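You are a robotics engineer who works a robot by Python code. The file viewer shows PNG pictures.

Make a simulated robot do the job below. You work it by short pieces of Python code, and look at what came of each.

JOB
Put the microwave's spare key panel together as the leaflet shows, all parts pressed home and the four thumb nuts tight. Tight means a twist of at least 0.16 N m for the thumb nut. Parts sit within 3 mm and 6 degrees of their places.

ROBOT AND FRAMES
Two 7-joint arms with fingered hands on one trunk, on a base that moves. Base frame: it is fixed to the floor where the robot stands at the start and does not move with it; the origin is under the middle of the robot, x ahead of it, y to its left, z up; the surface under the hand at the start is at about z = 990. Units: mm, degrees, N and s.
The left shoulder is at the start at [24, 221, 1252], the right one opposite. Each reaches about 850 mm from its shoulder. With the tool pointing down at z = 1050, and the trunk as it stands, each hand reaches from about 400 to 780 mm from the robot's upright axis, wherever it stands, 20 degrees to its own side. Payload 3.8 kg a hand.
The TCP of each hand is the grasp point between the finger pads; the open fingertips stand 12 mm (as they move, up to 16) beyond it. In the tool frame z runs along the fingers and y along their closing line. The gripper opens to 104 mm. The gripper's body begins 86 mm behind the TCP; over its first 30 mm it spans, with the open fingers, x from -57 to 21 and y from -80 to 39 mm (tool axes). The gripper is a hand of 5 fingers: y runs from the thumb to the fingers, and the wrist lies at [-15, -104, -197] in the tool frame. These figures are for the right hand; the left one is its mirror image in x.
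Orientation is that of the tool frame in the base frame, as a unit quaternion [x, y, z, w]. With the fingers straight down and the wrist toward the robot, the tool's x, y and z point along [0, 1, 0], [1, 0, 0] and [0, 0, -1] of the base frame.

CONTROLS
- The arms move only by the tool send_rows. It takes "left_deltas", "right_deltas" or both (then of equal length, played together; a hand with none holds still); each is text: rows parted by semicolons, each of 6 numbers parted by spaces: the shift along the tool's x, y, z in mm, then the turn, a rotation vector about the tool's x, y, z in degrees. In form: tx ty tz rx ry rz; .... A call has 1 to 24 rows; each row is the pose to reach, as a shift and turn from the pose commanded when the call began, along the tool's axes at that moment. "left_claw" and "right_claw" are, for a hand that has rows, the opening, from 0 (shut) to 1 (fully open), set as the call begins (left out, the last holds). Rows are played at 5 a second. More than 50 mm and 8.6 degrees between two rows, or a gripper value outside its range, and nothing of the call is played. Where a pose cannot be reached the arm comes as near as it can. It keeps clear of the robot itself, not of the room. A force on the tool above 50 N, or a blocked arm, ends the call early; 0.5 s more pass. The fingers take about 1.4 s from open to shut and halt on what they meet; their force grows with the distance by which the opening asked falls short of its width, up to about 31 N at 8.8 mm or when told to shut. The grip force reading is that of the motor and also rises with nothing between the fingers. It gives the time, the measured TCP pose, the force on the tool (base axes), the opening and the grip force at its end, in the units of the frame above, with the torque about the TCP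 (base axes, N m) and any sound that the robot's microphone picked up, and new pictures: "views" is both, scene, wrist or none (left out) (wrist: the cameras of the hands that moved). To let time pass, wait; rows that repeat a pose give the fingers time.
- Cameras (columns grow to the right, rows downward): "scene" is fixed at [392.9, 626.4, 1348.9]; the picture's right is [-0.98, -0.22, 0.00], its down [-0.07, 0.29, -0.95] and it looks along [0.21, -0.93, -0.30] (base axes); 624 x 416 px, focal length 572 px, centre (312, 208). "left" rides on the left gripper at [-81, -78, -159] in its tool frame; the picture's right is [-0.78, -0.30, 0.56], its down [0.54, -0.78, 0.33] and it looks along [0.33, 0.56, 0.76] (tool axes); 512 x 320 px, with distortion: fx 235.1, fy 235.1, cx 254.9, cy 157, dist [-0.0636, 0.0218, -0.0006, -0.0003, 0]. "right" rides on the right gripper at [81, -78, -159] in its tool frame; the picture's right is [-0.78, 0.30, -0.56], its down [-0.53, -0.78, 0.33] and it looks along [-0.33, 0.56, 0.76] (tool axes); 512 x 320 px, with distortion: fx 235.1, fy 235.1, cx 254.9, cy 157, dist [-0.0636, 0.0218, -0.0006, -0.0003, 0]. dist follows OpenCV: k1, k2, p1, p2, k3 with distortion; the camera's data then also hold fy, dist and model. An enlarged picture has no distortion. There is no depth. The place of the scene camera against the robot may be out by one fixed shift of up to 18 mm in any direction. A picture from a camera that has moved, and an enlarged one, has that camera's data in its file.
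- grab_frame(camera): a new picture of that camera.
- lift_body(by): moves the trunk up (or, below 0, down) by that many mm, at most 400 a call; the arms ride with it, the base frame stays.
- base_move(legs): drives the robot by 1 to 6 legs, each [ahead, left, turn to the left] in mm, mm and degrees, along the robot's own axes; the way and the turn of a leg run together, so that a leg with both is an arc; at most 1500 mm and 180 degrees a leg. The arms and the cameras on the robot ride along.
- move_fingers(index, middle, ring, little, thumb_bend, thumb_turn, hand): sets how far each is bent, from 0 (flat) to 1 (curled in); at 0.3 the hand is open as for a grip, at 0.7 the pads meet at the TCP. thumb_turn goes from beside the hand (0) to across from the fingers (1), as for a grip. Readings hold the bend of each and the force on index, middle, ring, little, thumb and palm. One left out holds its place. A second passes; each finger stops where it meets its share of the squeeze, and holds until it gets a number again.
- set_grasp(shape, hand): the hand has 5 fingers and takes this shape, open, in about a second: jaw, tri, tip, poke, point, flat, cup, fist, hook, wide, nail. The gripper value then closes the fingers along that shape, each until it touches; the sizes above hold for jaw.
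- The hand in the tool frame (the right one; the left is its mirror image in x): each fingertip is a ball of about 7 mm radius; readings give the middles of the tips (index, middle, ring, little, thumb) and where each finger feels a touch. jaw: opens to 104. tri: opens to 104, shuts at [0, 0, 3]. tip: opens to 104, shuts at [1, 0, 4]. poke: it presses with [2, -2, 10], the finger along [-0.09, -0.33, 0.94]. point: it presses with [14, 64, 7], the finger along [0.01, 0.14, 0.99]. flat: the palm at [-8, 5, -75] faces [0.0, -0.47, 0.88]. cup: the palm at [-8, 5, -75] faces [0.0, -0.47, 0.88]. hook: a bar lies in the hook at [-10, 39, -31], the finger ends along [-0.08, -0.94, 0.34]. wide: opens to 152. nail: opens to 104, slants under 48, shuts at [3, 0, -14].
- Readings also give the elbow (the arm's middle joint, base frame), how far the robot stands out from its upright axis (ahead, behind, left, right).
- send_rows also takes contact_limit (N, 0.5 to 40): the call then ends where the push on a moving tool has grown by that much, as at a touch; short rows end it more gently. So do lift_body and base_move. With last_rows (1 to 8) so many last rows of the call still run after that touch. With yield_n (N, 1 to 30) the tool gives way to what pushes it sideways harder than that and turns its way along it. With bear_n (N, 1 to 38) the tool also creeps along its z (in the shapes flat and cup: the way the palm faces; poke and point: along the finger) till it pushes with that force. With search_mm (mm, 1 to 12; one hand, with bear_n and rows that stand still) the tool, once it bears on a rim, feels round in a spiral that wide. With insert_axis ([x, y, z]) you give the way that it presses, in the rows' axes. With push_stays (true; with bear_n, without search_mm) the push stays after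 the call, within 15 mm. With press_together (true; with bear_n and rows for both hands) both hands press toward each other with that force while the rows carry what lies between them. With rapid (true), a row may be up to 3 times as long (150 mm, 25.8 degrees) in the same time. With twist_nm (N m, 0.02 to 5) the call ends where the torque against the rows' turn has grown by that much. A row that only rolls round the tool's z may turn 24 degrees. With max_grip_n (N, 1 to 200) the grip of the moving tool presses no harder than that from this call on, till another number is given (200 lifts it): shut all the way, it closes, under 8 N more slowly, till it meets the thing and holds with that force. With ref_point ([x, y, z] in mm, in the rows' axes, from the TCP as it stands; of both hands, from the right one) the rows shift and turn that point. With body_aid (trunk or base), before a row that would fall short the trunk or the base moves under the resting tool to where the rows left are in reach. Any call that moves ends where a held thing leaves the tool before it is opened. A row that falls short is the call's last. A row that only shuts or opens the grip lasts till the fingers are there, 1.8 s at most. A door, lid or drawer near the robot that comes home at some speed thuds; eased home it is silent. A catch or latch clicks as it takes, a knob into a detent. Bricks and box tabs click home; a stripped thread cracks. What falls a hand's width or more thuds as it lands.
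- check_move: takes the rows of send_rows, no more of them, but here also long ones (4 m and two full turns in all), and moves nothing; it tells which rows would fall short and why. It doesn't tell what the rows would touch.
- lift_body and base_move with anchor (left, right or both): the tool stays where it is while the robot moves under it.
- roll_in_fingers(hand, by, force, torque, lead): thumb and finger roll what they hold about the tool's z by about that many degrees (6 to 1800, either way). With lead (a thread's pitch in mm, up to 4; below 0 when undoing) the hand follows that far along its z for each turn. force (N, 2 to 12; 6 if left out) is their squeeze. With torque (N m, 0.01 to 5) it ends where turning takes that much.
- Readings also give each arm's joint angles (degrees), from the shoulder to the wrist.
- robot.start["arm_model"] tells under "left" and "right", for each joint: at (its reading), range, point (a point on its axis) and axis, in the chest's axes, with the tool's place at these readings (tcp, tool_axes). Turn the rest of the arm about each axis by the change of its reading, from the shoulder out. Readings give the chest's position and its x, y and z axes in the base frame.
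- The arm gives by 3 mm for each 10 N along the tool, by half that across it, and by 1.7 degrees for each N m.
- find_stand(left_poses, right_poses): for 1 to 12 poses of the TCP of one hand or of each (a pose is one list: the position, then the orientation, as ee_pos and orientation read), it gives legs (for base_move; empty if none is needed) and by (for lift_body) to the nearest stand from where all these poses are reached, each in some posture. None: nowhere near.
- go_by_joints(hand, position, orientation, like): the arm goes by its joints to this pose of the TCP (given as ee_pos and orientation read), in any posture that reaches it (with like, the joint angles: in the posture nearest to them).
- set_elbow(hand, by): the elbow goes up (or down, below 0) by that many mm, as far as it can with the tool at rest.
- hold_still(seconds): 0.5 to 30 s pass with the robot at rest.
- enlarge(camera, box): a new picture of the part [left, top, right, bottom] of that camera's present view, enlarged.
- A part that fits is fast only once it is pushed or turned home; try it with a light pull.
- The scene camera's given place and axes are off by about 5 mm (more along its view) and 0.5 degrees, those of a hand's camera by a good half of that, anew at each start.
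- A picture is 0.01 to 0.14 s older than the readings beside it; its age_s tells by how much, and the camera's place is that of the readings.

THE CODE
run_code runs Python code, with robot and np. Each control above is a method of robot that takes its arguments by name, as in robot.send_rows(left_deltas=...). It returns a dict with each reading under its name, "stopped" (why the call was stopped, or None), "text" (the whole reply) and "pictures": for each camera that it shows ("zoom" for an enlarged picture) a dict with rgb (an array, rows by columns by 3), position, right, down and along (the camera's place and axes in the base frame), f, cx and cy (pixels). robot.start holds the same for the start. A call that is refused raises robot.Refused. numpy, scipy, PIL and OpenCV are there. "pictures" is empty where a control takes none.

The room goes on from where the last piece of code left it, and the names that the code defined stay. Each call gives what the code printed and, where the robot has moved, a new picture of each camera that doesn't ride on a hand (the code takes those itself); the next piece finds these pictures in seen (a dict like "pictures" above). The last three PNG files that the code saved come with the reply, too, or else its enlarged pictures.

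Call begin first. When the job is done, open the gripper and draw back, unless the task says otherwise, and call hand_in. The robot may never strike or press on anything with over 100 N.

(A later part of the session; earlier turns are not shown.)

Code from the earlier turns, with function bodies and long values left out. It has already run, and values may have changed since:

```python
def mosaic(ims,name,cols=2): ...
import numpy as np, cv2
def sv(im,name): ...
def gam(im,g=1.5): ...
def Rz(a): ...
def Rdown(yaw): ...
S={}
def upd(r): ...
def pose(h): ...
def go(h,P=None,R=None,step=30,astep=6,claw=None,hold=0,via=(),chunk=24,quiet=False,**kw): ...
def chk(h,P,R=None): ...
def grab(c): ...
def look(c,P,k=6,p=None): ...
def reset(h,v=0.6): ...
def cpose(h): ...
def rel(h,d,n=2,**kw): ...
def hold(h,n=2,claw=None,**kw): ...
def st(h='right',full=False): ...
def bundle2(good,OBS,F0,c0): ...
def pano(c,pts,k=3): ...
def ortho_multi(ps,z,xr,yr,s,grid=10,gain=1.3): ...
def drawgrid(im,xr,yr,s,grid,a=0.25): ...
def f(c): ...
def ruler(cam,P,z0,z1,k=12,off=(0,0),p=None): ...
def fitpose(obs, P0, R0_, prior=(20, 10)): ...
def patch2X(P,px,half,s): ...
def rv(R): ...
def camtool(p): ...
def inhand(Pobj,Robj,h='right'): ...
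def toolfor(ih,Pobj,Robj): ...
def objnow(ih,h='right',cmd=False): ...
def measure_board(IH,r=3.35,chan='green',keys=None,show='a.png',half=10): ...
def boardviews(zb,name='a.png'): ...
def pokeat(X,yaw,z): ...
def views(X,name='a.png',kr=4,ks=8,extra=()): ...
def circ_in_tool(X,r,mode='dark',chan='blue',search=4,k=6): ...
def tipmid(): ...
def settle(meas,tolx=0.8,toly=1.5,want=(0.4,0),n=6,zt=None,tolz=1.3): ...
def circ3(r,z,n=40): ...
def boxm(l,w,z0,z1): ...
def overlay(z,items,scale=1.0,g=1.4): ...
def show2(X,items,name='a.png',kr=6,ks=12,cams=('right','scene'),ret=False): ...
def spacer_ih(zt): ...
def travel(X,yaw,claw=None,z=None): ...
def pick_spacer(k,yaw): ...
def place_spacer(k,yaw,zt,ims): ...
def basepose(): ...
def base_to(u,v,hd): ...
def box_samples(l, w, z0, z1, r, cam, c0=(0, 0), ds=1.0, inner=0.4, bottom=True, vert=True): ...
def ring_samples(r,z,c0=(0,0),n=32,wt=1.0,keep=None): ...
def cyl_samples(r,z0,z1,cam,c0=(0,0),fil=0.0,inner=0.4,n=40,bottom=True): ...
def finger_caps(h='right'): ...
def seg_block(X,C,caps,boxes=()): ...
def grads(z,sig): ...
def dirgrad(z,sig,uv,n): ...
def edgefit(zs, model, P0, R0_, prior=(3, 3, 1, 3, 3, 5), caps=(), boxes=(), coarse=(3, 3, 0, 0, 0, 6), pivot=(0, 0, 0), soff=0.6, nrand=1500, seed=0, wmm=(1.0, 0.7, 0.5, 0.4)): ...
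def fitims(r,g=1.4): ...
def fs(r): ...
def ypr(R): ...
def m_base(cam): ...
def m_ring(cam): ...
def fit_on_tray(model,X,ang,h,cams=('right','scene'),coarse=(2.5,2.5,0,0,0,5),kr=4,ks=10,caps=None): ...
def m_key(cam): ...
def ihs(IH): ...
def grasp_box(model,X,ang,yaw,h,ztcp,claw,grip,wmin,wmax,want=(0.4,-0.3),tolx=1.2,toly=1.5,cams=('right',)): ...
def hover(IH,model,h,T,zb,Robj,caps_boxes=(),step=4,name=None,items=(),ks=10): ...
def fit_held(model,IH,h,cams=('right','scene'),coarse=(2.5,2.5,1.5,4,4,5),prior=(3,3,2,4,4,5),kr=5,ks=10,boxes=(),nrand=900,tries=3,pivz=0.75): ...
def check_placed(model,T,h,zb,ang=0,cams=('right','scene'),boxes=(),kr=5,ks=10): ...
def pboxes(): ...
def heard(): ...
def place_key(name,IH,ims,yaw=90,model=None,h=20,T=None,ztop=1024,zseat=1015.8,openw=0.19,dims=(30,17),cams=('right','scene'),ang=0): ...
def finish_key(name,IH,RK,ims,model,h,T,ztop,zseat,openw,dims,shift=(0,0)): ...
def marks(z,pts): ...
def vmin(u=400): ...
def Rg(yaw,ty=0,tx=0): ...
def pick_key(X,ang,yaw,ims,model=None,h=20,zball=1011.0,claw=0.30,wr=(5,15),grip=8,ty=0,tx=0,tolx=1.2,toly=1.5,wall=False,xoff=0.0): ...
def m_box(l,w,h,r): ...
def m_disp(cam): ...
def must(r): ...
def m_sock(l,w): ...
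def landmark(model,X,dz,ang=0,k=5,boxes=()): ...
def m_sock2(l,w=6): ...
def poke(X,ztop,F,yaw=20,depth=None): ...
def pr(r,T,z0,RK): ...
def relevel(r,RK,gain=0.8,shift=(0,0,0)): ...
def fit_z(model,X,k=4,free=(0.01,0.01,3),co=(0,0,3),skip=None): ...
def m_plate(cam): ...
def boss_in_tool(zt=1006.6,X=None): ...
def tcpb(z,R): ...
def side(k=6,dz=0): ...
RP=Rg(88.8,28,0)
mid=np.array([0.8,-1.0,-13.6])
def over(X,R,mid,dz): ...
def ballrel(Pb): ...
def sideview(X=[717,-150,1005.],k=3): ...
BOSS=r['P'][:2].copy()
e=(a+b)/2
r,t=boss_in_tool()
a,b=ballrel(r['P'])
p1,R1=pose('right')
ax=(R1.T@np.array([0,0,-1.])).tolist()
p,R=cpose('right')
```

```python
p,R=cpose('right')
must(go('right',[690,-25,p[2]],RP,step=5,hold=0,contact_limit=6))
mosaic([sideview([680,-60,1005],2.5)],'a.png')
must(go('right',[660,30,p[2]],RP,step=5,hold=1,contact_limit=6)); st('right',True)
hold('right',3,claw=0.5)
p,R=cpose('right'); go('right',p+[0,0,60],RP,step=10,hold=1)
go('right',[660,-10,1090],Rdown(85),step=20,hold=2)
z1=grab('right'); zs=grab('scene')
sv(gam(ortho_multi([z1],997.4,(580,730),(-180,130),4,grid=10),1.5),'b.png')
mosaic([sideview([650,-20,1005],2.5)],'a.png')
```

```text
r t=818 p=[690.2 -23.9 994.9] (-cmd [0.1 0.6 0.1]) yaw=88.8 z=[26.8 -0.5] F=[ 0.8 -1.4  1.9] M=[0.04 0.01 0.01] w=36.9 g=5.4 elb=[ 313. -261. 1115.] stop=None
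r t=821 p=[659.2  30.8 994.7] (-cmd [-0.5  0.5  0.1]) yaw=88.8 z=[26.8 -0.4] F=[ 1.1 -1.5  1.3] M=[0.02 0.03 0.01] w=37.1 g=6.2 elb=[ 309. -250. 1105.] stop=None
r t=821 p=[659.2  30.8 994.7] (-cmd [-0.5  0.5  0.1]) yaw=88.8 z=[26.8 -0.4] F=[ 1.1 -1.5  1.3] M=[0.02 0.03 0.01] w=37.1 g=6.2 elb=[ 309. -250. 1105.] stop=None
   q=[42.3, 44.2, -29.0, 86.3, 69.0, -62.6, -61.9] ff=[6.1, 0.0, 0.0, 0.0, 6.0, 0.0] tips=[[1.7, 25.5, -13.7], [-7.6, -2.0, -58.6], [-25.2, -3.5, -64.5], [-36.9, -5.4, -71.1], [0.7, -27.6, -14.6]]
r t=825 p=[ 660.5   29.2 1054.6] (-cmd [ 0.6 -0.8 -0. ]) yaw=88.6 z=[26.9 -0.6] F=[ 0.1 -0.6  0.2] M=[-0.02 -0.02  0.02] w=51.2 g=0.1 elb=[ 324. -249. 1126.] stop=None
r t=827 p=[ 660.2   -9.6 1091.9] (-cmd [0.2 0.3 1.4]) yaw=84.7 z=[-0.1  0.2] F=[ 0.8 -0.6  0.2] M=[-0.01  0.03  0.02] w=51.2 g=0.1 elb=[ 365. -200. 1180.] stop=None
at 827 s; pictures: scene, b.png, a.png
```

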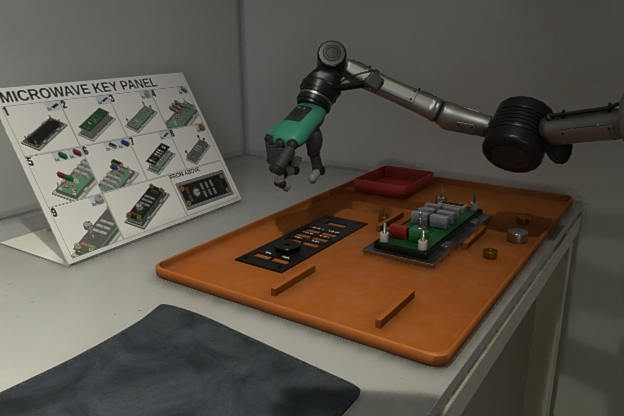

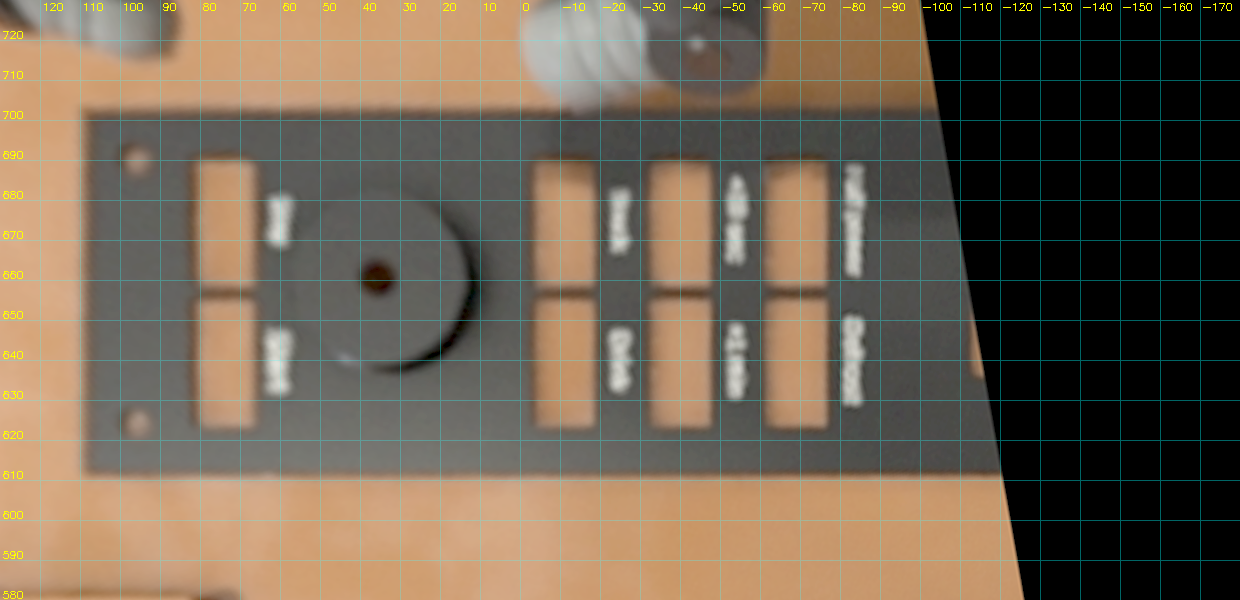

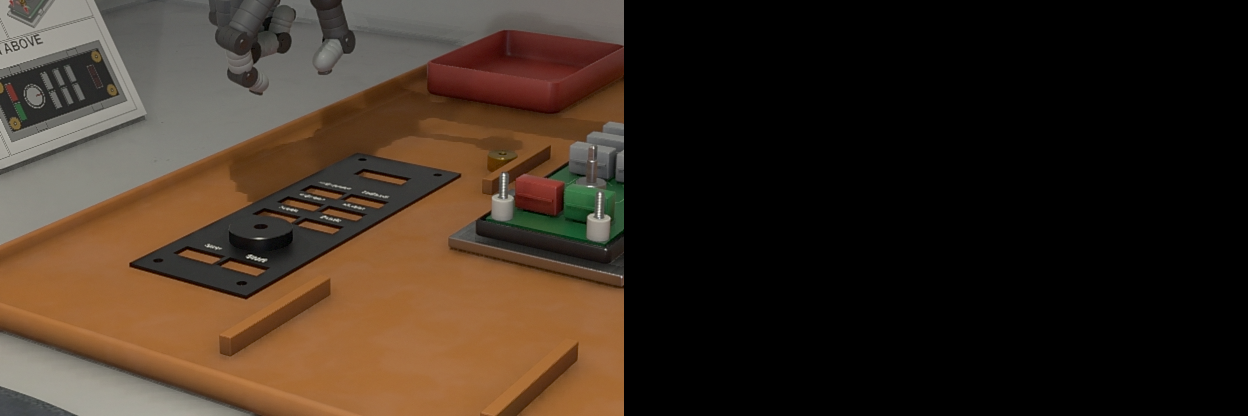

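```python
SLX=[-98.8,-13.8,15.2,44.2]
def m_plate(cam,ds=2.0):  # origin: centre of top face; x toward display end; y to far side
    out=[]
    def rect(cx,cy,l,w,ds,wt=1.0,hole=True):
        # use per side the edge that the camera sees against the ground: top edge, or the bottom edge on the far wall
        for sx,sy in [(1,0),(-1,0),(0,1),(0,-1)]:
            L=w if sx else l
            for t in np.arange(-L/2+1.5,L/2-1.4,ds):
                X=np.array([cx+sx*l/2+(t if sy else 0),cy+sy*w/2+(t if sx else 0),0.]); n=np.array([sx,sy,0.])*(-1 if hole else 1)
                vis=(cam-X)@n>0
                d=[0,1,0] if sx else [1,0,0]
                if vis: out.append([X[0],X[1],-3,*d,wt]); out.append([*X,*d,0.3*wt])
                else: out.append([*X,*d,wt])
    rect(0,0,266,92,3.0,hole=False)
    for x in SLX:
        for y in (-17.5,17.5): rect(x,y,15.3,32.3,ds)
    o=[np.array(out)]
    for x in (-120.85,120.85):
        for y in (-33,33): o.append(ring_samples(3.4,0,c0=(x,y),n=14,wt=0.6))
    o.append(ring_samples(4.85,9.2,c0=(-55.7,0),n=20,wt=0.6))
    return np.vstack(o)
def plate_lines():
    L=boxm(266,92,-3,0)
    for x in SLX:
        for y in (-17.5,17.5): L.append(boxm(15.3,32.3,-3,0)[1]+[x,y,0])
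    for x in (-120.85,120.85):
        for y in (-33,33): L.append(circ3(3.4,0)+[x,y,0])
    L+=[circ3(4.85,9.2)+[-55.7,0,0],circ3(21,9.2)+[-55.7,0,0]]
    return L
M_PL=plate_lines()
PP=np.array([657,-24.85,997.4]); RPL=Rz(-90)
grab('right'); z=look('right',PP+[0,20,0],2.0)
r=edgefit([z],m_plate,PP,RPL,prior=(3,3,1,0.2,0.2,2),coarse=(2,2,0,0,0,1),caps=finger_caps(),nrand=300); print(fs(r))
ims=fitims(r); PP,RPL=r['P'],r['R']
hold('right',4,claw=0.13,max_grip_n=6); st('right',True)
tips=np.array(S['right_fingertips']); midn=(tips[0]+tips[4])/2; print(midn,tips[0]-tips[4])
yawp=ypr(RPL)[0]+180; RN=Rdown(yawp)
BAR=np.array([0.7,-7.5,0])
go('right',over(PP+RPL@BAR,RN,midn,6+20),RN,step=15,hold=2)
grab('right'); z=look('right',PP+RPL@BAR,2.5)
r=edgefit([z],m_plate,PP,RPL,prior=(3,3,1,0.2,0.2,2),coarse=(2,2,0,0,0,1),caps=finger_caps(),nrand=300); print(fs(r))
ims+=fitims(r); mosaic(ims,'a.png')
```

```text
P=[657.49 -24.9  997.55] rot=[-89.9   0.3  -0.1] inl=0.99 n=758 rms=0.09 off=[0. 0. 0.]
r t=829 p=[ 660.6   -9.4 1091.7] (-cmd [0.4 0.4 0.9]) yaw=84.7 z=[-0.   0.2] F=[-0.1 -0.  -0.5] M=[-0.01 -0.    0.  ] w=13.7 g=0.1 elb=[ 365. -200. 1180.] stop=None
   q=[67.9, 37.4, -29.6, 57.6, 79.7, -94.0, -56.7] ff=[0.0, 0.0, 0.0, 0.0, 0.0, 0.0] tips=[[3.0, 14.1, -12.9], [-9.6, -3.9, -47.1], [-25.9, -7.9, -54.6], [-35.4, -8.4, -61.8], [1.9, -15.3, -14.1]]
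[  2.45  -0.6  -13.5 ] [ 1.1 29.4  1.2]
r t=830 p=[ 652.6  -25.7 1009.1] (-cmd [ 0.1 -0.5 -0.7]) yaw=89.9 z=[-0.2  0.2] F=[0.1 0.  0.7] M=[-0.    0.03 -0.05] w=13.7 g=0.1 elb=[ 356. -208. 1149.] stop=None
P=[657.18 -25.87 996.88] rot=[-89.8   0.2  -0.1] inl=0.84 n=378 rms=0.08 off=[0. 0. 0.]
at 831 s; pictures: scene, a.png
```

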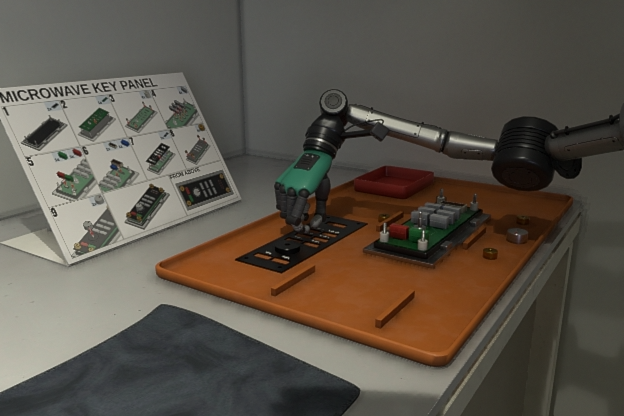

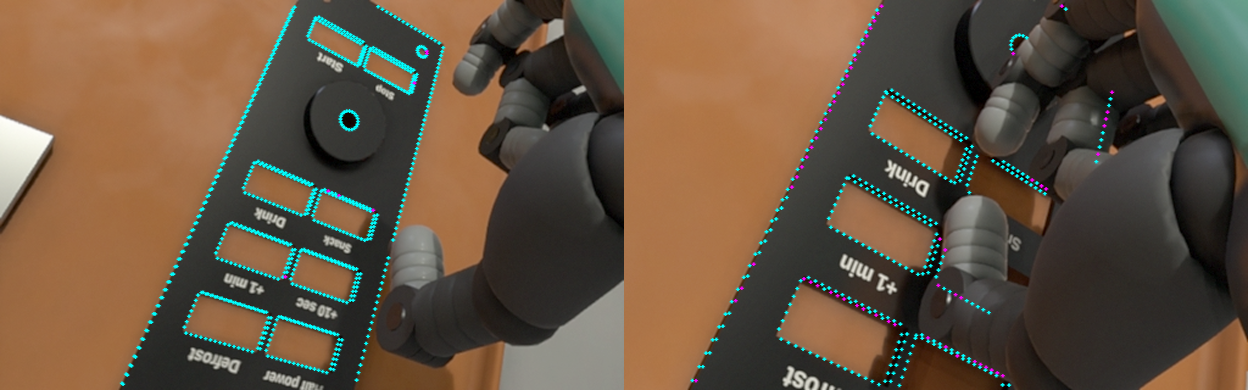

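```python
def plate_fit(P=None,R=None,prior=(3,3,1,0.2,0.2,2),coarse=(2,2,0,0,0,1),k=2.5,at=None):
    P=PP if P is None else P; R=RPL if R is None else R
    grab('right'); z=look('right',P+R@(BAR if at is None else at),k)
    r=edgefit([z],m_plate,P,R,prior=prior,coarse=coarse,caps=finger_caps(),nrand=300); return r
def tips_on_plate(r):
    p1,R1=pose('right'); tips=np.array(S['right_fingertips']); o=[r['R'].T@(p1+R1@tips[i]-r['P']) for i in (0,4)]
    tc=[None if t is None else (r['R'].T@(p1+R1@np.array(t)-r['P'])).round(1) for t in S['right_touch']]
    print('idx',o[0].round(1),'th',o[1].round(1),'touch',tc,S['right_finger forces']); return o
go('right',over(r['P']+RPL@BAR,RN,midn,6+6),RN,step=5,hold=1,contact_limit=3)
r=plate_fit(); print(fs(r)); o=tips_on_plate(r)
e=RPL@((o[0]+o[1])/2-BAR)
p,R=cpose('right'); go('right',p+[-0.6*e[0],-0.6*e[1],-2],None,step=1,contact_limit=3,quiet=True)
p,R=cpose('right'); go('right',p+[0,0,-8],None,step=0.7,contact_limit=2.5)
r=plate_fit(); print(fs(r)); o=tips_on_plate(r)
ims=fitims(r)+[sideview(PP+RPL@BAR,8)]; mosaic(ims,'a.png')
```

```text
r t=832 p=[652.9 -25.8 994.6] (-cmd [ 0.6  0.2 -0.6]) yaw=89.9 z=[-0.2  0.2] F=[ 0.1 -0.5  0.1] M=[ 0.01 -0.04  0.  ] w=13.7 g=0.0 elb=[ 353. -210. 1143.] stop=None
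P=[657.49 -25.32 997.36] rot=[-89.8   0.3  -0. ] inl=0.80 n=301 rms=0.08 off=[0. 0. 0.]
idx [-13.7  -7.5  10.1] th [15.7 -6.6 11.4] touch [array([-32.3,  -7. ,  -1. ]), None, None, None, array([ 31.9, -10.1,   0.5])] [0.1, 0.1, 0.0, 0.0, 0.1, 0.0]
r t=834 p=[652.9 -25.8 990.8] (-cmd [ 0.7 -0.2  0. ]) yaw=89.9 z=[-0.2  0.3] F=[ 0.2 -0.8  1.3] M=[ 0.09  0.01 -0.01] w=13.3 g=0.0 elb=[ 351. -210. 1144.] stop=stopped in row 6 (right hand): the force on the tool changed by as much as was asked; the commanded pose now lies on the row's line, as far along as the tool got
   | stopped in row 6 (right hand): the force on the tool changed by as much as was asked; the commanded pose now lies on the row's line, as far along as the tool got
P=[656.59 -25.53 996.88] rot=[-90.    0.3   0. ] inl=0.79 n=299 rms=0.09 off=[0. 0. 0.]
idx [-14.4  -6.3   7.4] th [15.6 -5.6  8. ] touch [array([-37.3,  -1.7,  13.3]), None, None, None, None] [2.0, 0.0, 0.0, 0.1, 0.0, 0.0]
at 834 s; pictures: scene, a.png
```

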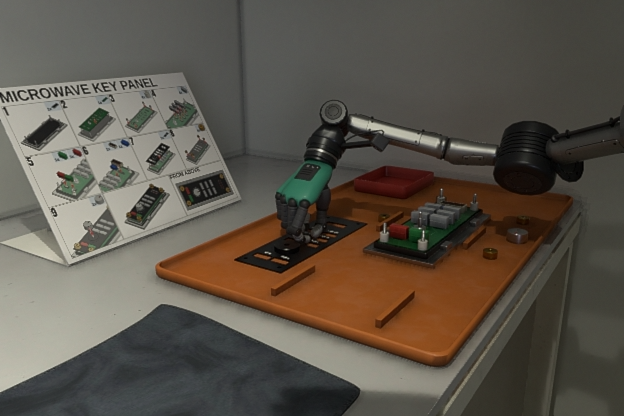

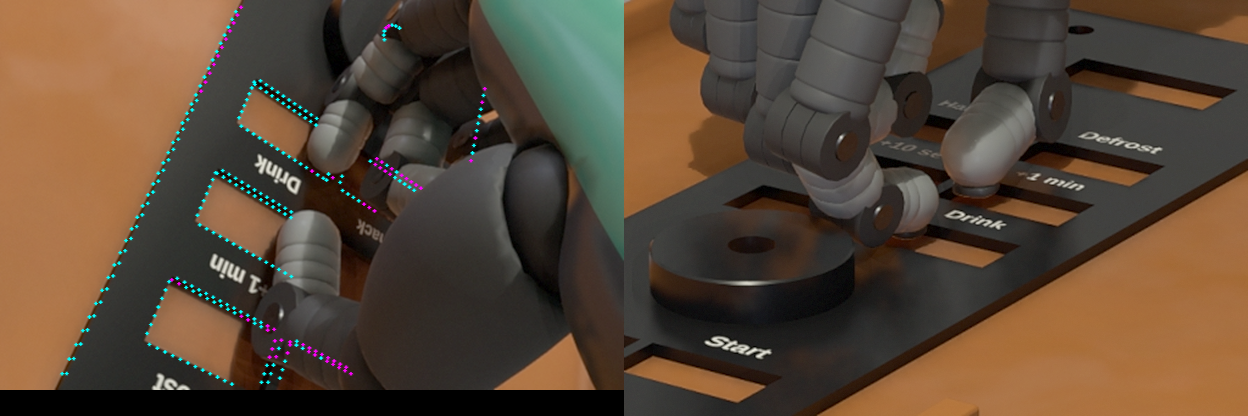

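```python
p,R=cpose('right'); go('right',p+[0,0,9],None,step=3,hold=0,quiet=True)
BAR=np.array([1.2,8.0,0])
p,R=cpose('right'); go('right',p+[14.0,-0.5,0],None,step=5,hold=1,quiet=True)
r=plate_fit(); print(fs(r)); o=tips_on_plate(r)
e=RPL@((o[0]+o[1])/2-BAR)
p,R=cpose('right'); go('right',p+[-0.6*e[0],-0.6*e[1],-5],None,step=2,contact_limit=3,quiet=True)
p,R=cpose('right'); go('right',p+[0,0,-9],None,step=0.7,contact_limit=2.5)
r=plate_fit(); print(fs(r)); o=tips_on_plate(r)
ims=fitims(r)+[sideview(PP+RPL@BAR,8)]; mosaic(ims,'a.png')
```

```text
P=[658.21 -22.88 996.54] rot=[-90.    0.2  -0. ] inl=0.84 n=400 rms=0.09 off=[0. 0. 0.]
idx [-10.1   4.8  18.4] th [19.1  6.  19.1] touch [array([-33.8,  10. ,  24.4]), None, None, None, None] [0.0, 0.0, 0.0, 0.0, 0.0, 0.1]
r t=840 p=[669.3 -25.7 992.1] (-cmd [ 1.8 -1.5  0. ]) yaw=89.9 z=[-0.3  0.3] F=[ 0.  -1.5  0.8] M=[0.06 0.02 0.03] w=13.2 g=0.0 elb=[ 361. -193. 1156.] stop=stopped in row 9 (right hand): the force on the tool changed by as much as was asked; the commanded pose now lies on the row's line, as far along as the tool got
   | stopped in row 9 (right hand): the force on the tool changed by as much as was asked; the commanded pose now lies on the row's line, as far along as the tool got
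P=[656.75 -24.27 996.43] rot=[-89.9   0.2  -0. ] inl=0.84 n=385 rms=0.10 off=[0. 0. 0.]
idx [-12.3   9.4   8.8] th [16.8 10.6  9.8] touch [array([-36.1,  11.5,  14.4]), None, None, None, None] [2.1, 0.0, 0.0, 0.0, 0.0, 0.0]
at 840 s; pictures: scene, a.png
```

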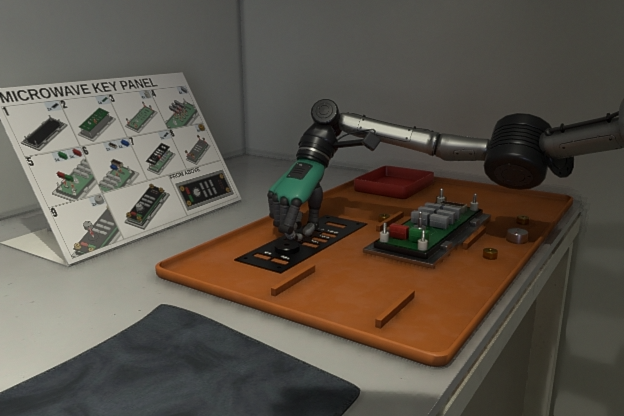

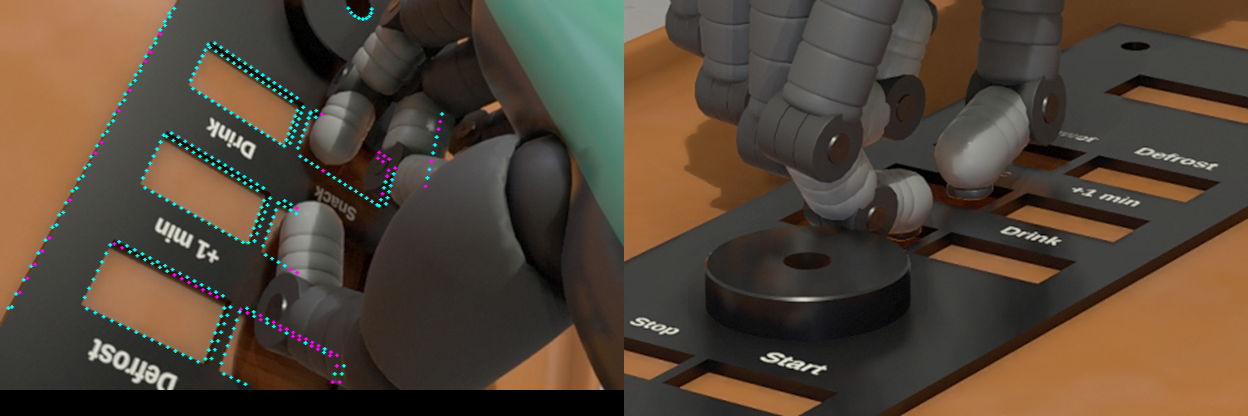

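```python
hold('right',7,claw=0.0,max_grip_n=5,bear_n=3); st('right',True)
r=plate_fit(); print(fs(r)); o=tips_on_plate(r)
ims=fitims(r)+[sideview(PP+RPL@BAR,8)]; mosaic(ims,'a.png')
```

```text
r t=842 p=[667.8 -24.3 990.7] (-cmd [ 0.4 -0.2  0.7]) yaw=89.9 z=[-0.2  0.2] F=[-0.1  0.2  2.2] M=[ 0.02  0.03 -0.03] w=0.0 g=4.5 elb=[ 359. -192. 1154.] stop=None
   q=[62.1, 34.7, -29.5, 47.3, 79.1, -89.0, -72.5] ff=[0.0, 0.0, 0.1, 0.0, 0.0, 0.0] tips=[[3.7, 7.0, -14.7], [-7.7, -2.9, -56.8], [-24.9, -5.2, -64.4], [-37.5, -6.0, -68.7], [2.9, -5.4, -15.9]]
P=[657.04 -25.8  996.23] rot=[-89.9   0.2  -0. ] inl=0.87 n=360 rms=0.10 off=[0. 0. 0.]
idx [-8.5  7.1  9.2] th [ 3.9  7.9 10.4] touch [array([-39.1,   9.7,  13.1]), None, None, None, None] [0.0, 0.0, 0.1, 0.0, 0.0, 0.0]
at 842 s; pictures: scene, a.png
```

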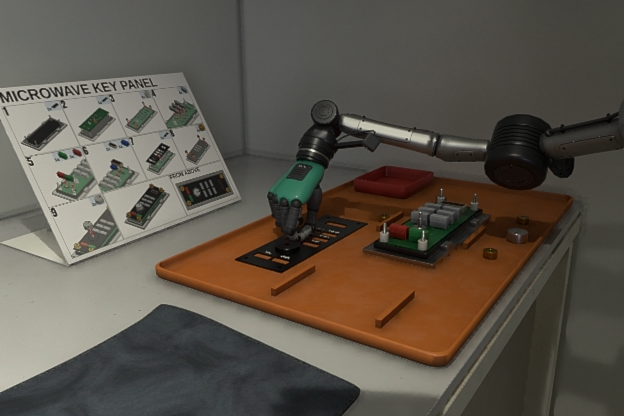

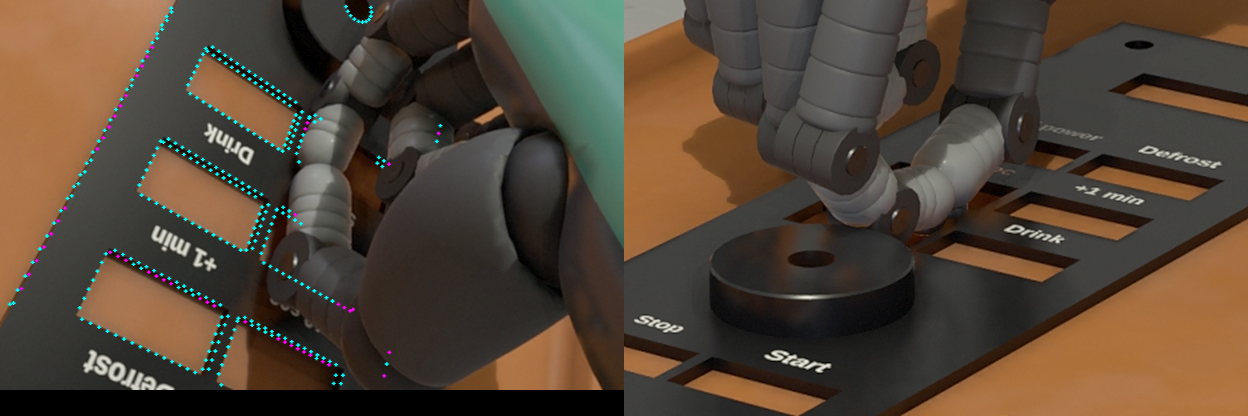

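```python
def goto_bar(B,claw=0.14,yaw_off=0):
    global BAR
    BAR=np.array(B,float)
    reset('right'); p,R=cpose('right')
    if p[2]<1003: go('right',[p[0],p[1],1005],RN,step=4,hold=0,quiet=True)
    hold('right',3,claw=claw)
    tips=np.array(S['right_fingertips']); m=(tips[0]+tips[4])/2
    go('right',over(PP+RPL@BAR,RN,m,20),RN,step=10,hold=1,quiet=True)
    go('right',over(PP+RPL@BAR,RN,m,13),RN,step=4,hold=1,quiet=True)
    for i in range(4):
        r=plate_fit(); o=tips_on_plate(r); e=RPL@((o[0]+o[1])/2-BAR)
        if abs(e[0])<1.0 and abs(e[1])<0.8: break
        p,R=cpose('right'); go('right',p+[-0.5*e[0],-0.5*e[1],0],None,via=[(p+[-0.5*e[0],-0.5*e[1],1.5],None)],step=2,hold=1,quiet=True)
    S.pop('right_touch',None); S['right_touch']=[None]*5
    p,R=cpose('right'); go('right',p+[0,0,-11],None,step=0.7,contact_limit=3)
    r=plate_fit(); print(fs(r)); o=tips_on_plate(r); return r,o
r,o=goto_bar([29.7,-8,0])
ims=fitims(r)+[sideview(PP+RPL@BAR,8)]; mosaic(ims,'a.png')
```

```text
idx [15.  -8.3 13.1] th [44.9 -7.8 13.2] touch [array([-7.7, -7.4, 17.3]), None, None, None, None] [0.0, 0.1, 0.0, 0.1, 0.0, 0.0]
r t=850 p=[651.4 -54.2 990.1] (-cmd [-0.1  0.4  0.2]) yaw=90.4 z=[ 0.  -0.1] F=[0.5 0.5 1.7] M=[ 0.04 -0.   -0.02] w=14.7 g=0.0 elb=[ 349. -223. 1143.] stop=stopped in row 14 (right hand): the force on the tool changed by as much as was asked; the commanded pose now lies on the row's line, as far along as the tool got
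   | stopped in row 14 (right hand): the force on the tool changed by as much as was asked; the commanded pose now lies on the row's line, as far along as the tool got
P=[657.4  -25.2  997.41] rot=[-90.    0.3  -0. ] inl=0.89 n=270 rms=0.08 off=[0. 0. 0.]
idx [15.  -9.4  6.3] th [43.9 -7.9  7. ] touch [array([ 8.1, -9.2,  0.1]), None, None, None, None] [2.1, 0.0, 0.1, 0.0, 0.0, 0.1]
at 850 s; pictures: scene, a.png
```

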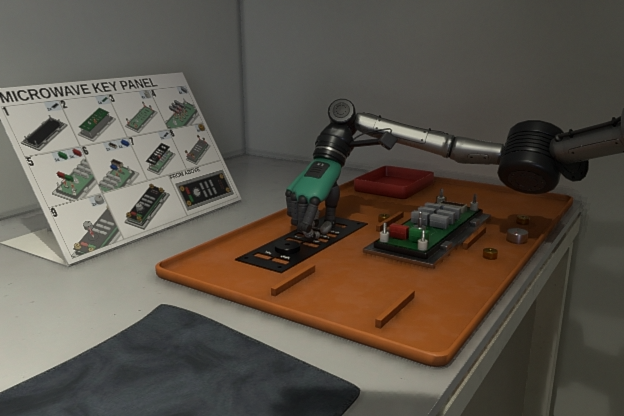

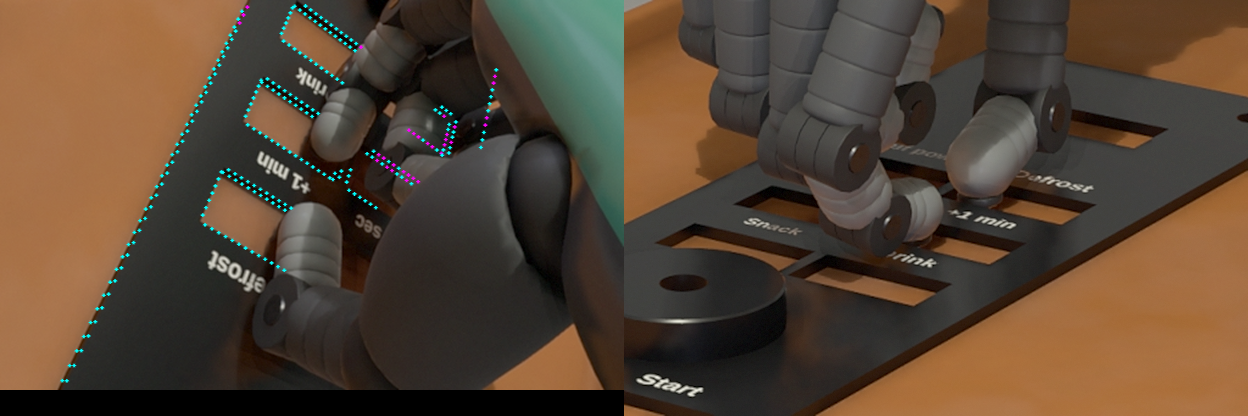

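```python
S['right_touch']=[None]*5
hold('right',7,claw=0.0,max_grip_n=5,bear_n=4); st('right',True)
r=plate_fit(); print(fs(r)); o=tips_on_plate(r)
ims=fitims(r)+[sideview(PP+RPL@BAR,8)]; mosaic(ims,'a.png')
```

```text
r t=852 p=[652.6 -53.1 990.4] (-cmd [1.  1.6 1. ]) yaw=90.3 z=[ 0.3 -0.2] F=[ 0.3 -0.3  3.2] M=[ 0.1   0.05 -0.01] w=8.6 g=5.5 elb=[ 349. -222. 1143.] stop=None
   q=[56.7, 39.8, -26.7, 54.9, 81.0, -90.5, -71.9] ff=[8.7, 0.1, 0.0, 0.0, 4.8, 0.0] tips=[[4.0, 11.4, -12.6], [-8.4, -1.8, -58.1], [-24.4, -6.5, -63.3], [-35.7, -7.3, -68.9], [2.6, -14.7, -15.3]]
P=[657.02 -25.29 996.87] rot=[-90.1   0.2  -0.1] inl=0.89 n=268 rms=0.07 off=[0. 0. 0.]
idx [16.3 -8.5  6.1] th [42.4 -7.   9. ] touch [array([16. , -5. ,  1.4]), None, None, None, array([35.7, -3.7,  1.6])] [8.7, 0.1, 0.0, 0.0, 4.8, 0.0]
at 853 s; pictures: scene, a.png
```

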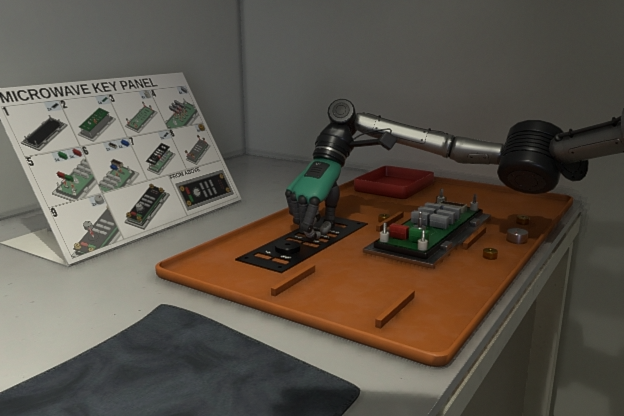

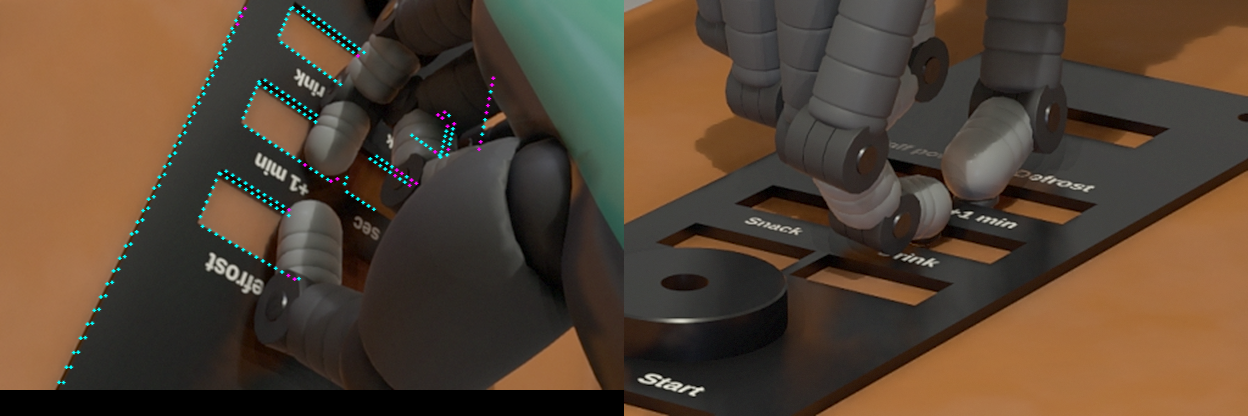

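```python
hold('right',3,claw=0.16)
RN=Rg(yawp,0,-7)
r,o=goto_bar([0.9,-8.5,0],claw=0.15)
ims=fitims(r)+[sideview(PP+RPL@BAR,8)]; mosaic(ims,'a.png')
```

```text
idx [-14.6  -9.2  15.4] th [17.6 -9.1 12.1] touch [array([-20.4,  -8.5,   9.4]), None, None, None, None] [0.0, 0.0, 0.1, 0.0, 0.1, 0.1]
r t=861 p=[652.  -24.6 992. ] (-cmd [ 0.  -0.2  0. ]) yaw=89.9 z=[-0.1  7. ] F=[-0.3  0.4  1.8] M=[-0.06 -0.    0.  ] w=16.5 g=0.1 elb=[ 348. -213. 1129.] stop=stopped in row 11 (right hand): the force on the tool changed by as much as was asked; the commanded pose now lies on the row's line, as far along as the tool got
   | stopped in row 11 (right hand): the force on the tool changed by as much as was asked; the commanded pose now lies on the row's line, as far along as the tool got
P=[657.99 -25.7  997.7 ] rot=[-90.    0.3  -0. ] inl=0.85 n=280 rms=0.08 off=[0. 0. 0.]
idx [-15.6  -9.5  10.4] th [16.6 -9.4  7.1] touch [None, None, None, None, array([23. , -7.7,  0.6])] [0.0, 0.1, 0.0, 0.0, 1.5, 0.1]
at 861 s; pictures: scene, a.png
```

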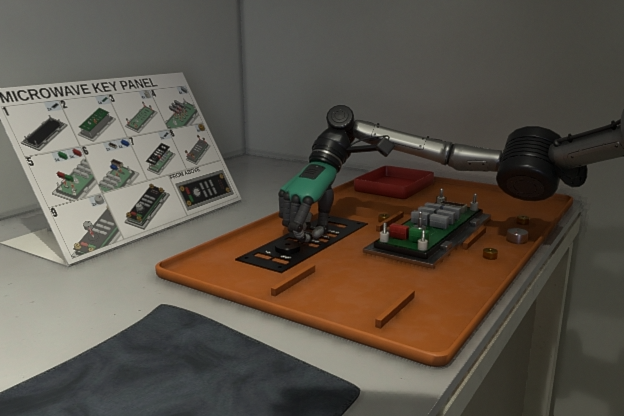

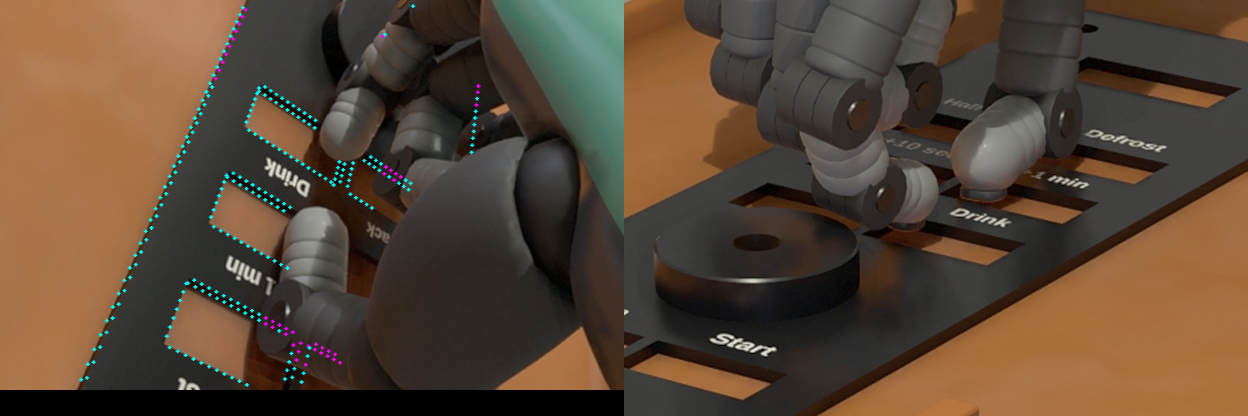

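```python
RN=Rg(yawp,0,-3.5)
r,o=goto_bar([1.3,-9,0],claw=0.12)
ims=fitims(r)+[sideview(PP+RPL@BAR,8)]
S['right_touch']=[None]*5
hold('right',5,bear_n=4); st('right',True)
r=plate_fit(); print(fs(r)); o=tips_on_plate(r)
ims+=fitims(r)+[sideview(PP+RPL@BAR,8)]; mosaic(ims,'a.png')
```

```text
idx [-13.6  -8.1  12.5] th [13.8 -7.3 12.1] touch [None, None, None, None, array([22.8, -6.1,  5.4])] [0.0, 0.0, 0.0, 0.1, 0.0, 0.1]
idx [-13.1  -8.2  12.9] th [14.3 -7.6 12.6] touch [None, None, None, None, array([23.3, -6.4,  5.9])] [0.1, 0.1, 0.1, 0.0, 0.1, 0.0]
idx [-12.  -10.8  12.5] th [ 15.4 -10.1  12.2] touch [None, None, None, None, array([24.4, -8.9,  5.4])] [0.1, 0.1, 0.1, 0.1, 0.0, 0.0]
idx [-13.3  -8.3  12.9] th [14.1 -7.6 12.6] touch [None, None, None, None, array([23.2, -6.4,  5.8])] [0.1, 0.0, 0.0, 0.0, 0.0, 0.0]
r t=871 p=[650.6 -26.4 990.4] (-cmd [-0.5 -0.1  0. ]) yaw=90.3 z=[0.2 3.5] F=[0.9 0.  1.3] M=[-0.02 -0.02  0.03] w=14.2 g=0.1 elb=[ 346. -211. 1135.] stop=stopped in row 11 (right hand): the force on the tool changed by as much as was asked; the commanded pose now lies on the row's line, as far along as the tool got
   | stopped in row 11 (right hand): the force on the tool changed by as much as was asked; the commanded pose now lies on the row's line, as far along as the tool got
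P=[657.7  -25.99 996.59] rot=[-90.1   0.2  -0.1] inl=0.82 n=273 rms=0.08 off=[0. 0. 0.]
idx [-12.4 -10.7   8.6] th [15.  -9.9  8.3] touch [None, None, None, None, array([23.1, -8.6,  1.9])] [0.1, 0.1, 0.0, 0.1, 0.8, 0.0]
r t=872 p=[650.6 -26.5 990.3] (-cmd [-0.6 -0.3  1.6]) yaw=90.2 z=[0.3 3.5] F=[-2.  -0.2  5.2] M=[-0.11  0.01 -0.01] w=14.2 g=0.1 elb=[ 346. -211. 1135.] stop=None
   q=[55.8, 37.4, -25.0, 55.3, 81.7, -89.1, -70.9] ff=[0.1, 0.0, 0.0, 0.0, 4.8, 0.1] tips=[[3.5, 13.7, -14.0], [-9.4, -4.3, -48.0], [-24.9, -7.0, -55.6], [-37.0, -7.9, -62.0], [1.5, -13.7, -15.2]]
P=[657.68 -26.02 996.68] rot=[-90.2   0.2  -0. ] inl=0.82 n=276 rms=0.09 off=[0. 0. 0.]
idx [-12.3 -10.7   8.4] th [15.1 -8.6  8. ] touch [None, None, None, None, array([22.7, -8.5,  1. ])] [0.1, 0.0, 0.0, 0.0, 4.8, 0.1]
at 872 s; pictures: scene, a.png
```

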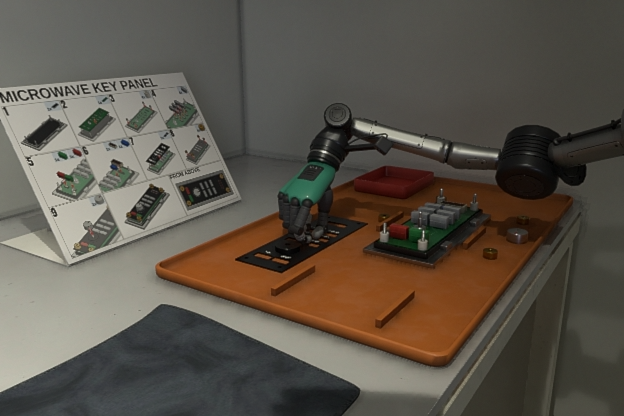

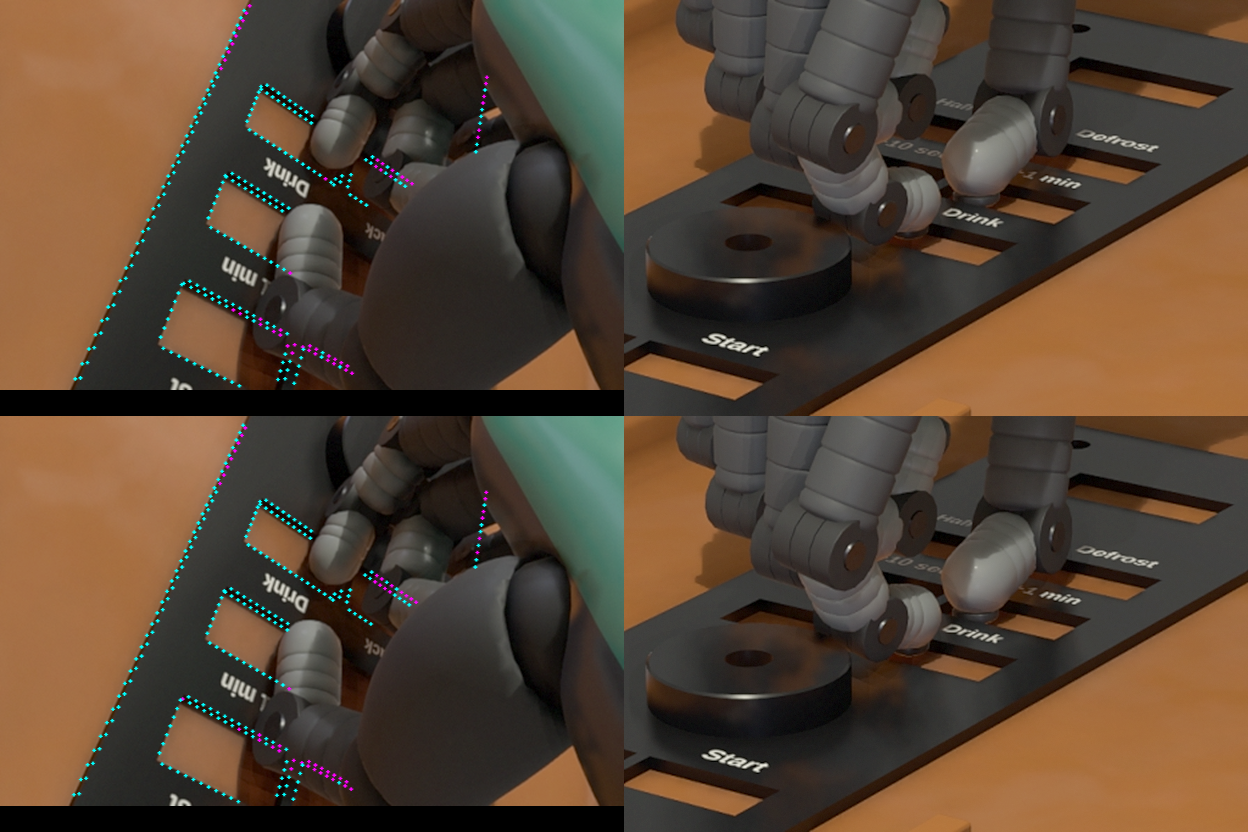

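```python
S['right_touch']=[None]*5
hold('right',7,claw=0.0,max_grip_n=6,bear_n=4); st('right',True)
r=plate_fit(); print(fs(r)); o=tips_on_plate(r)
ims=fitims(r)+[sideview(PP+RPL@BAR,8)]
if S['right_gripper_width']>5:
    reset('right'); p,R=cpose('right'); S['right_touch']=[None]*5
    go('right',p+[0,0,5],RN,step=2.5,hold=2); st('right',True)
    r=plate_fit(PP+[0,0,3],prior=(3,3,3,4,4,2),coarse=(2,2,3,4,4,1)); print(fs(r)); o=tips_on_plate(r)
    ims+=fitims(r)+[sideview(PP+RPL@BAR,4)]
mosaic(ims,'a.png')
```

```text
r t=874 p=[652.2 -26.4 988.5] (-cmd [ 1.1 -0.1  1.4]) yaw=90.3 z=[0.3 3.5] F=[-0.4  0.9  4.6] M=[-0.06 -0.03  0.03] w=9.9 g=6.3 elb=[ 349. -212. 1136.] stop=None
   q=[55.9, 37.3, -25.0, 55.1, 81.7, -89.0, -71.0] ff=[5.5, 0.1, 0.0, 0.1, 7.0, 0.0] tips=[[2.7, 12.2, -13.0], [-7.5, -3.4, -58.6], [-25.3, -6.0, -64.0], [-36.0, -7.1, -70.1], [3.0, -12.8, -15.6]]
P=[657.44 -25.67 996.44] rot=[-90.    0.3  -0. ] inl=0.79 n=272 rms=0.09 off=[0. 0. 0.]
idx [-10.7  -8.    5.7] th [14.4 -8.2  6.9] touch [array([-5.8, -4.7,  1.4]), None, None, None, array([14.4, -4.4,  0.3])] [5.5, 0.1, 0.0, 0.1, 7.0, 0.0]
r t=875 p=[650.7 -27.6 991.9] (-cmd [-0.7 -0.6 -0.8]) yaw=89.7 z=[-0.2  3.5] F=[ 0.   0.4 -1.6] M=[-0.07  0.01 -0.04] w=9.5 g=5.7 elb=[ 347. -213. 1136.] stop=None
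r t=875 p=[650.7 -27.6 991.9] (-cmd [-0.7 -0.6 -0.8]) yaw=89.7 z=[-0.2  3.5] F=[ 0.   0.4 -1.6] M=[-0.07  0.01 -0.04] w=9.5 g=5.7 elb=[ 347. -213. 1136.] stop=None
   q=[55.7, 37.7, -24.8, 55.9, 81.6, -89.1, -70.0] ff=[4.0, 0.1, 0.0, 0.0, 3.9, 0.0] tips=[[2.7, 12.2, -13.0], [-9.1, -1.8, -58.3], [-25.2, -4.8, -64.7], [-36.6, -6.7, -71.3], [2.4, -13.3, -14.6]]
P=[656.05 -28.04 999.63] rot=[-89.4   1.   -1.1] inl=0.79 n=273 rms=0.11 off=[0. 0. 0.]
idx [-12.1  -7.9   5.6] th [13.5 -8.   6.1] touch [array([-6.9, -5.1,  0.1]), None, None, None, array([ 7.8, -2.8, -0.4])] [4.0, 0.1, 0.0, 0.0, 3.9, 0.0]
at 875 s; pictures: scene, a.png
```

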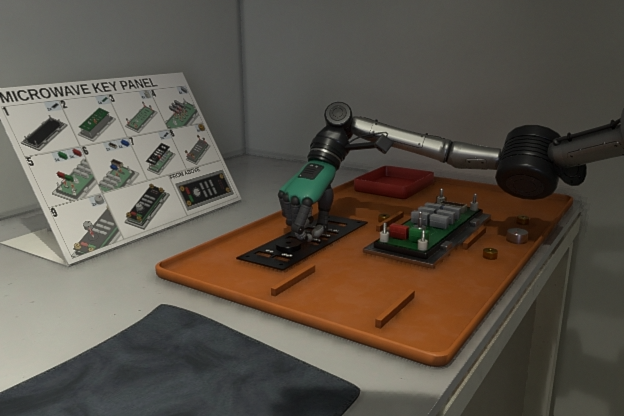

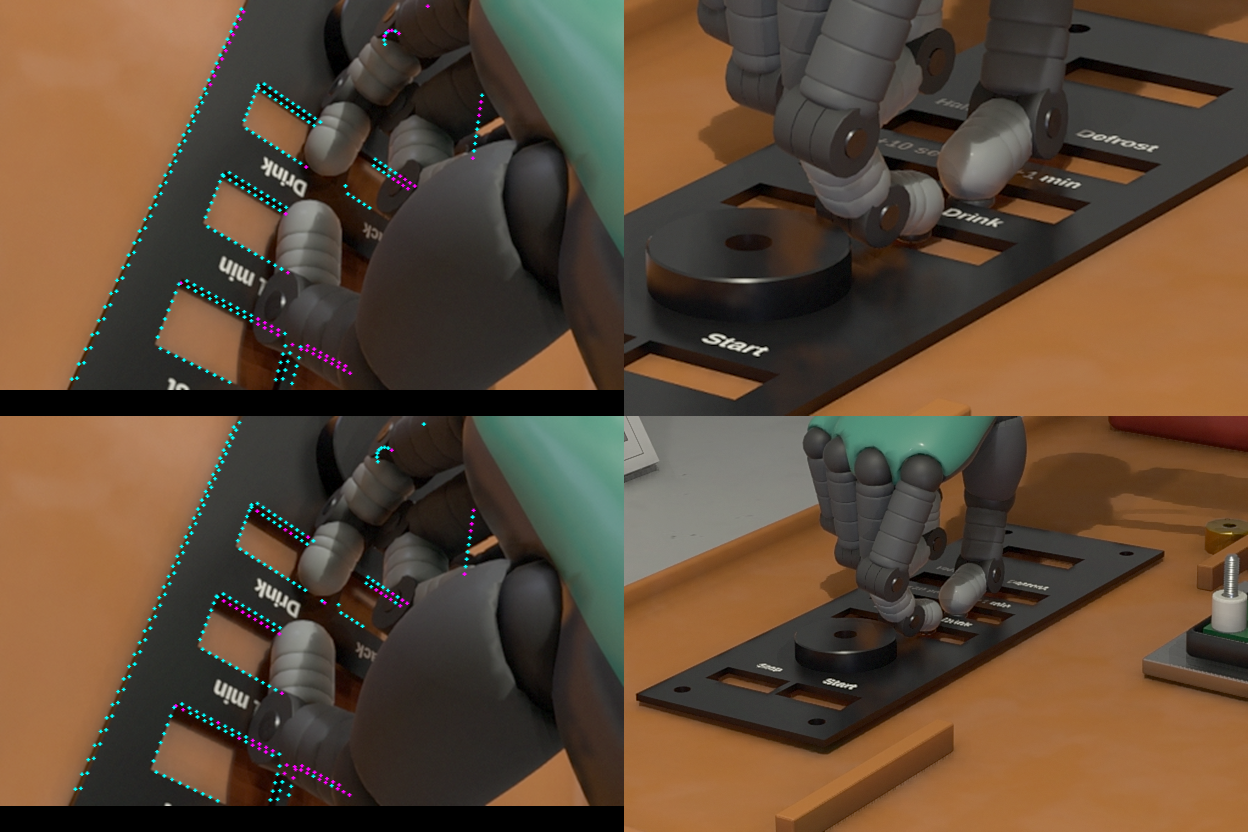

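```python
IH=inhand(r['P'],r['R']); print(ihs(IH))
def plate_held(k=2.2,coarse=(2,2,2,3,3,1.5)):
    global IH
    P,R=objnow(IH); r=plate_fit(P,R,prior=(3,3,3,4,4,3),coarse=coarse,k=k,at=np.array([-10,-15,0.])); IH=inhand(r['P'],r['R'])
    print(fs(r),ihs(IH),'w',S['right_gripper_width'],S['right_finger forces']); return r
p,R=cpose('right')
must(go('right',p+[0,0,7],RN,step=2.5,hold=1)); r=plate_held()
for i in range(3):
    upd(robot.hold_still(seconds=3)); print(S['stopped'],S['right_mean force']); r=plate_held()
    if S['stopped']: break
mosaic(fitims(r)+[sideview(PP+RPL@BAR,4)],'a.png')
```

```text
t=[-5.3  0.  -7.8] up=[-0.9  2.5] turn=-90.8
r t=876 p=[651.9 -27.1 998.1] (-cmd [0. 0. 0.]) yaw=89.7 z=[-0.2  3.5] F=[ 0.4 -1.1  0.1] M=[-0.01 -0.01 -0.02] w=0.0 g=1.2 elb=[ 350. -211. 1136.] stop=stopped in row 4 (right hand): the held thing left the tool; the commanded pose is now the measured one
   | stopped in row 4 (right hand): the held thing left the tool; the commanded pose is now the measured one
r t=876 p=[651.9 -27.1 998.1] (-cmd [0. 0. 0.]) yaw=89.7 z=[-0.2  3.5] F=[ 0.4 -1.1  0.1] M=[-0.01 -0.01 -0.02] w=0.0 g=1.2 elb=[ 350. -211. 1136.] stop=stopped in row 4 (right hand): the held thing left the tool; the commanded pose is now the measured one
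   q=[56.1, 37.7, -24.8, 56.2, 81.6, -89.6, -69.5] ff=[0.0, 0.0, 0.0, 0.1, 0.0, 0.0] tips=[[3.6, 3.8, -13.1], [-7.8, -3.9, -48.1], [-25.7, -7.2, -55.9], [-35.7, -7.6, -62.0], [3.1, -7.6, -14.9]]
   | stopped in row 4 (right hand): the held thing left the tool; the commanded pose is now the measured one
Traceback (most recent call last):
  File "code126", line 7, in <module>
    must(go('right',p+[0,0,7],RN,step=2.5,hold=1)); r=plate_held()
    ~~~~^^^^^^^^^^^^^^^^^^^^^^^^^^^^^^^^^^^^^^^^^^
  File "code74", line 11, in must
    _must(r)
    ~~~~~^^^
  File "code45", line 9, in must
    if r['stopped'] or 'out of reach' in r['text']: st('right',True); raise RuntimeError('stopped')
                                                                      ^^^^^^^^^^^^^^^^^^^^^^^^^^^^^
RuntimeError: stopped
at 876 s; pictures: scene
```

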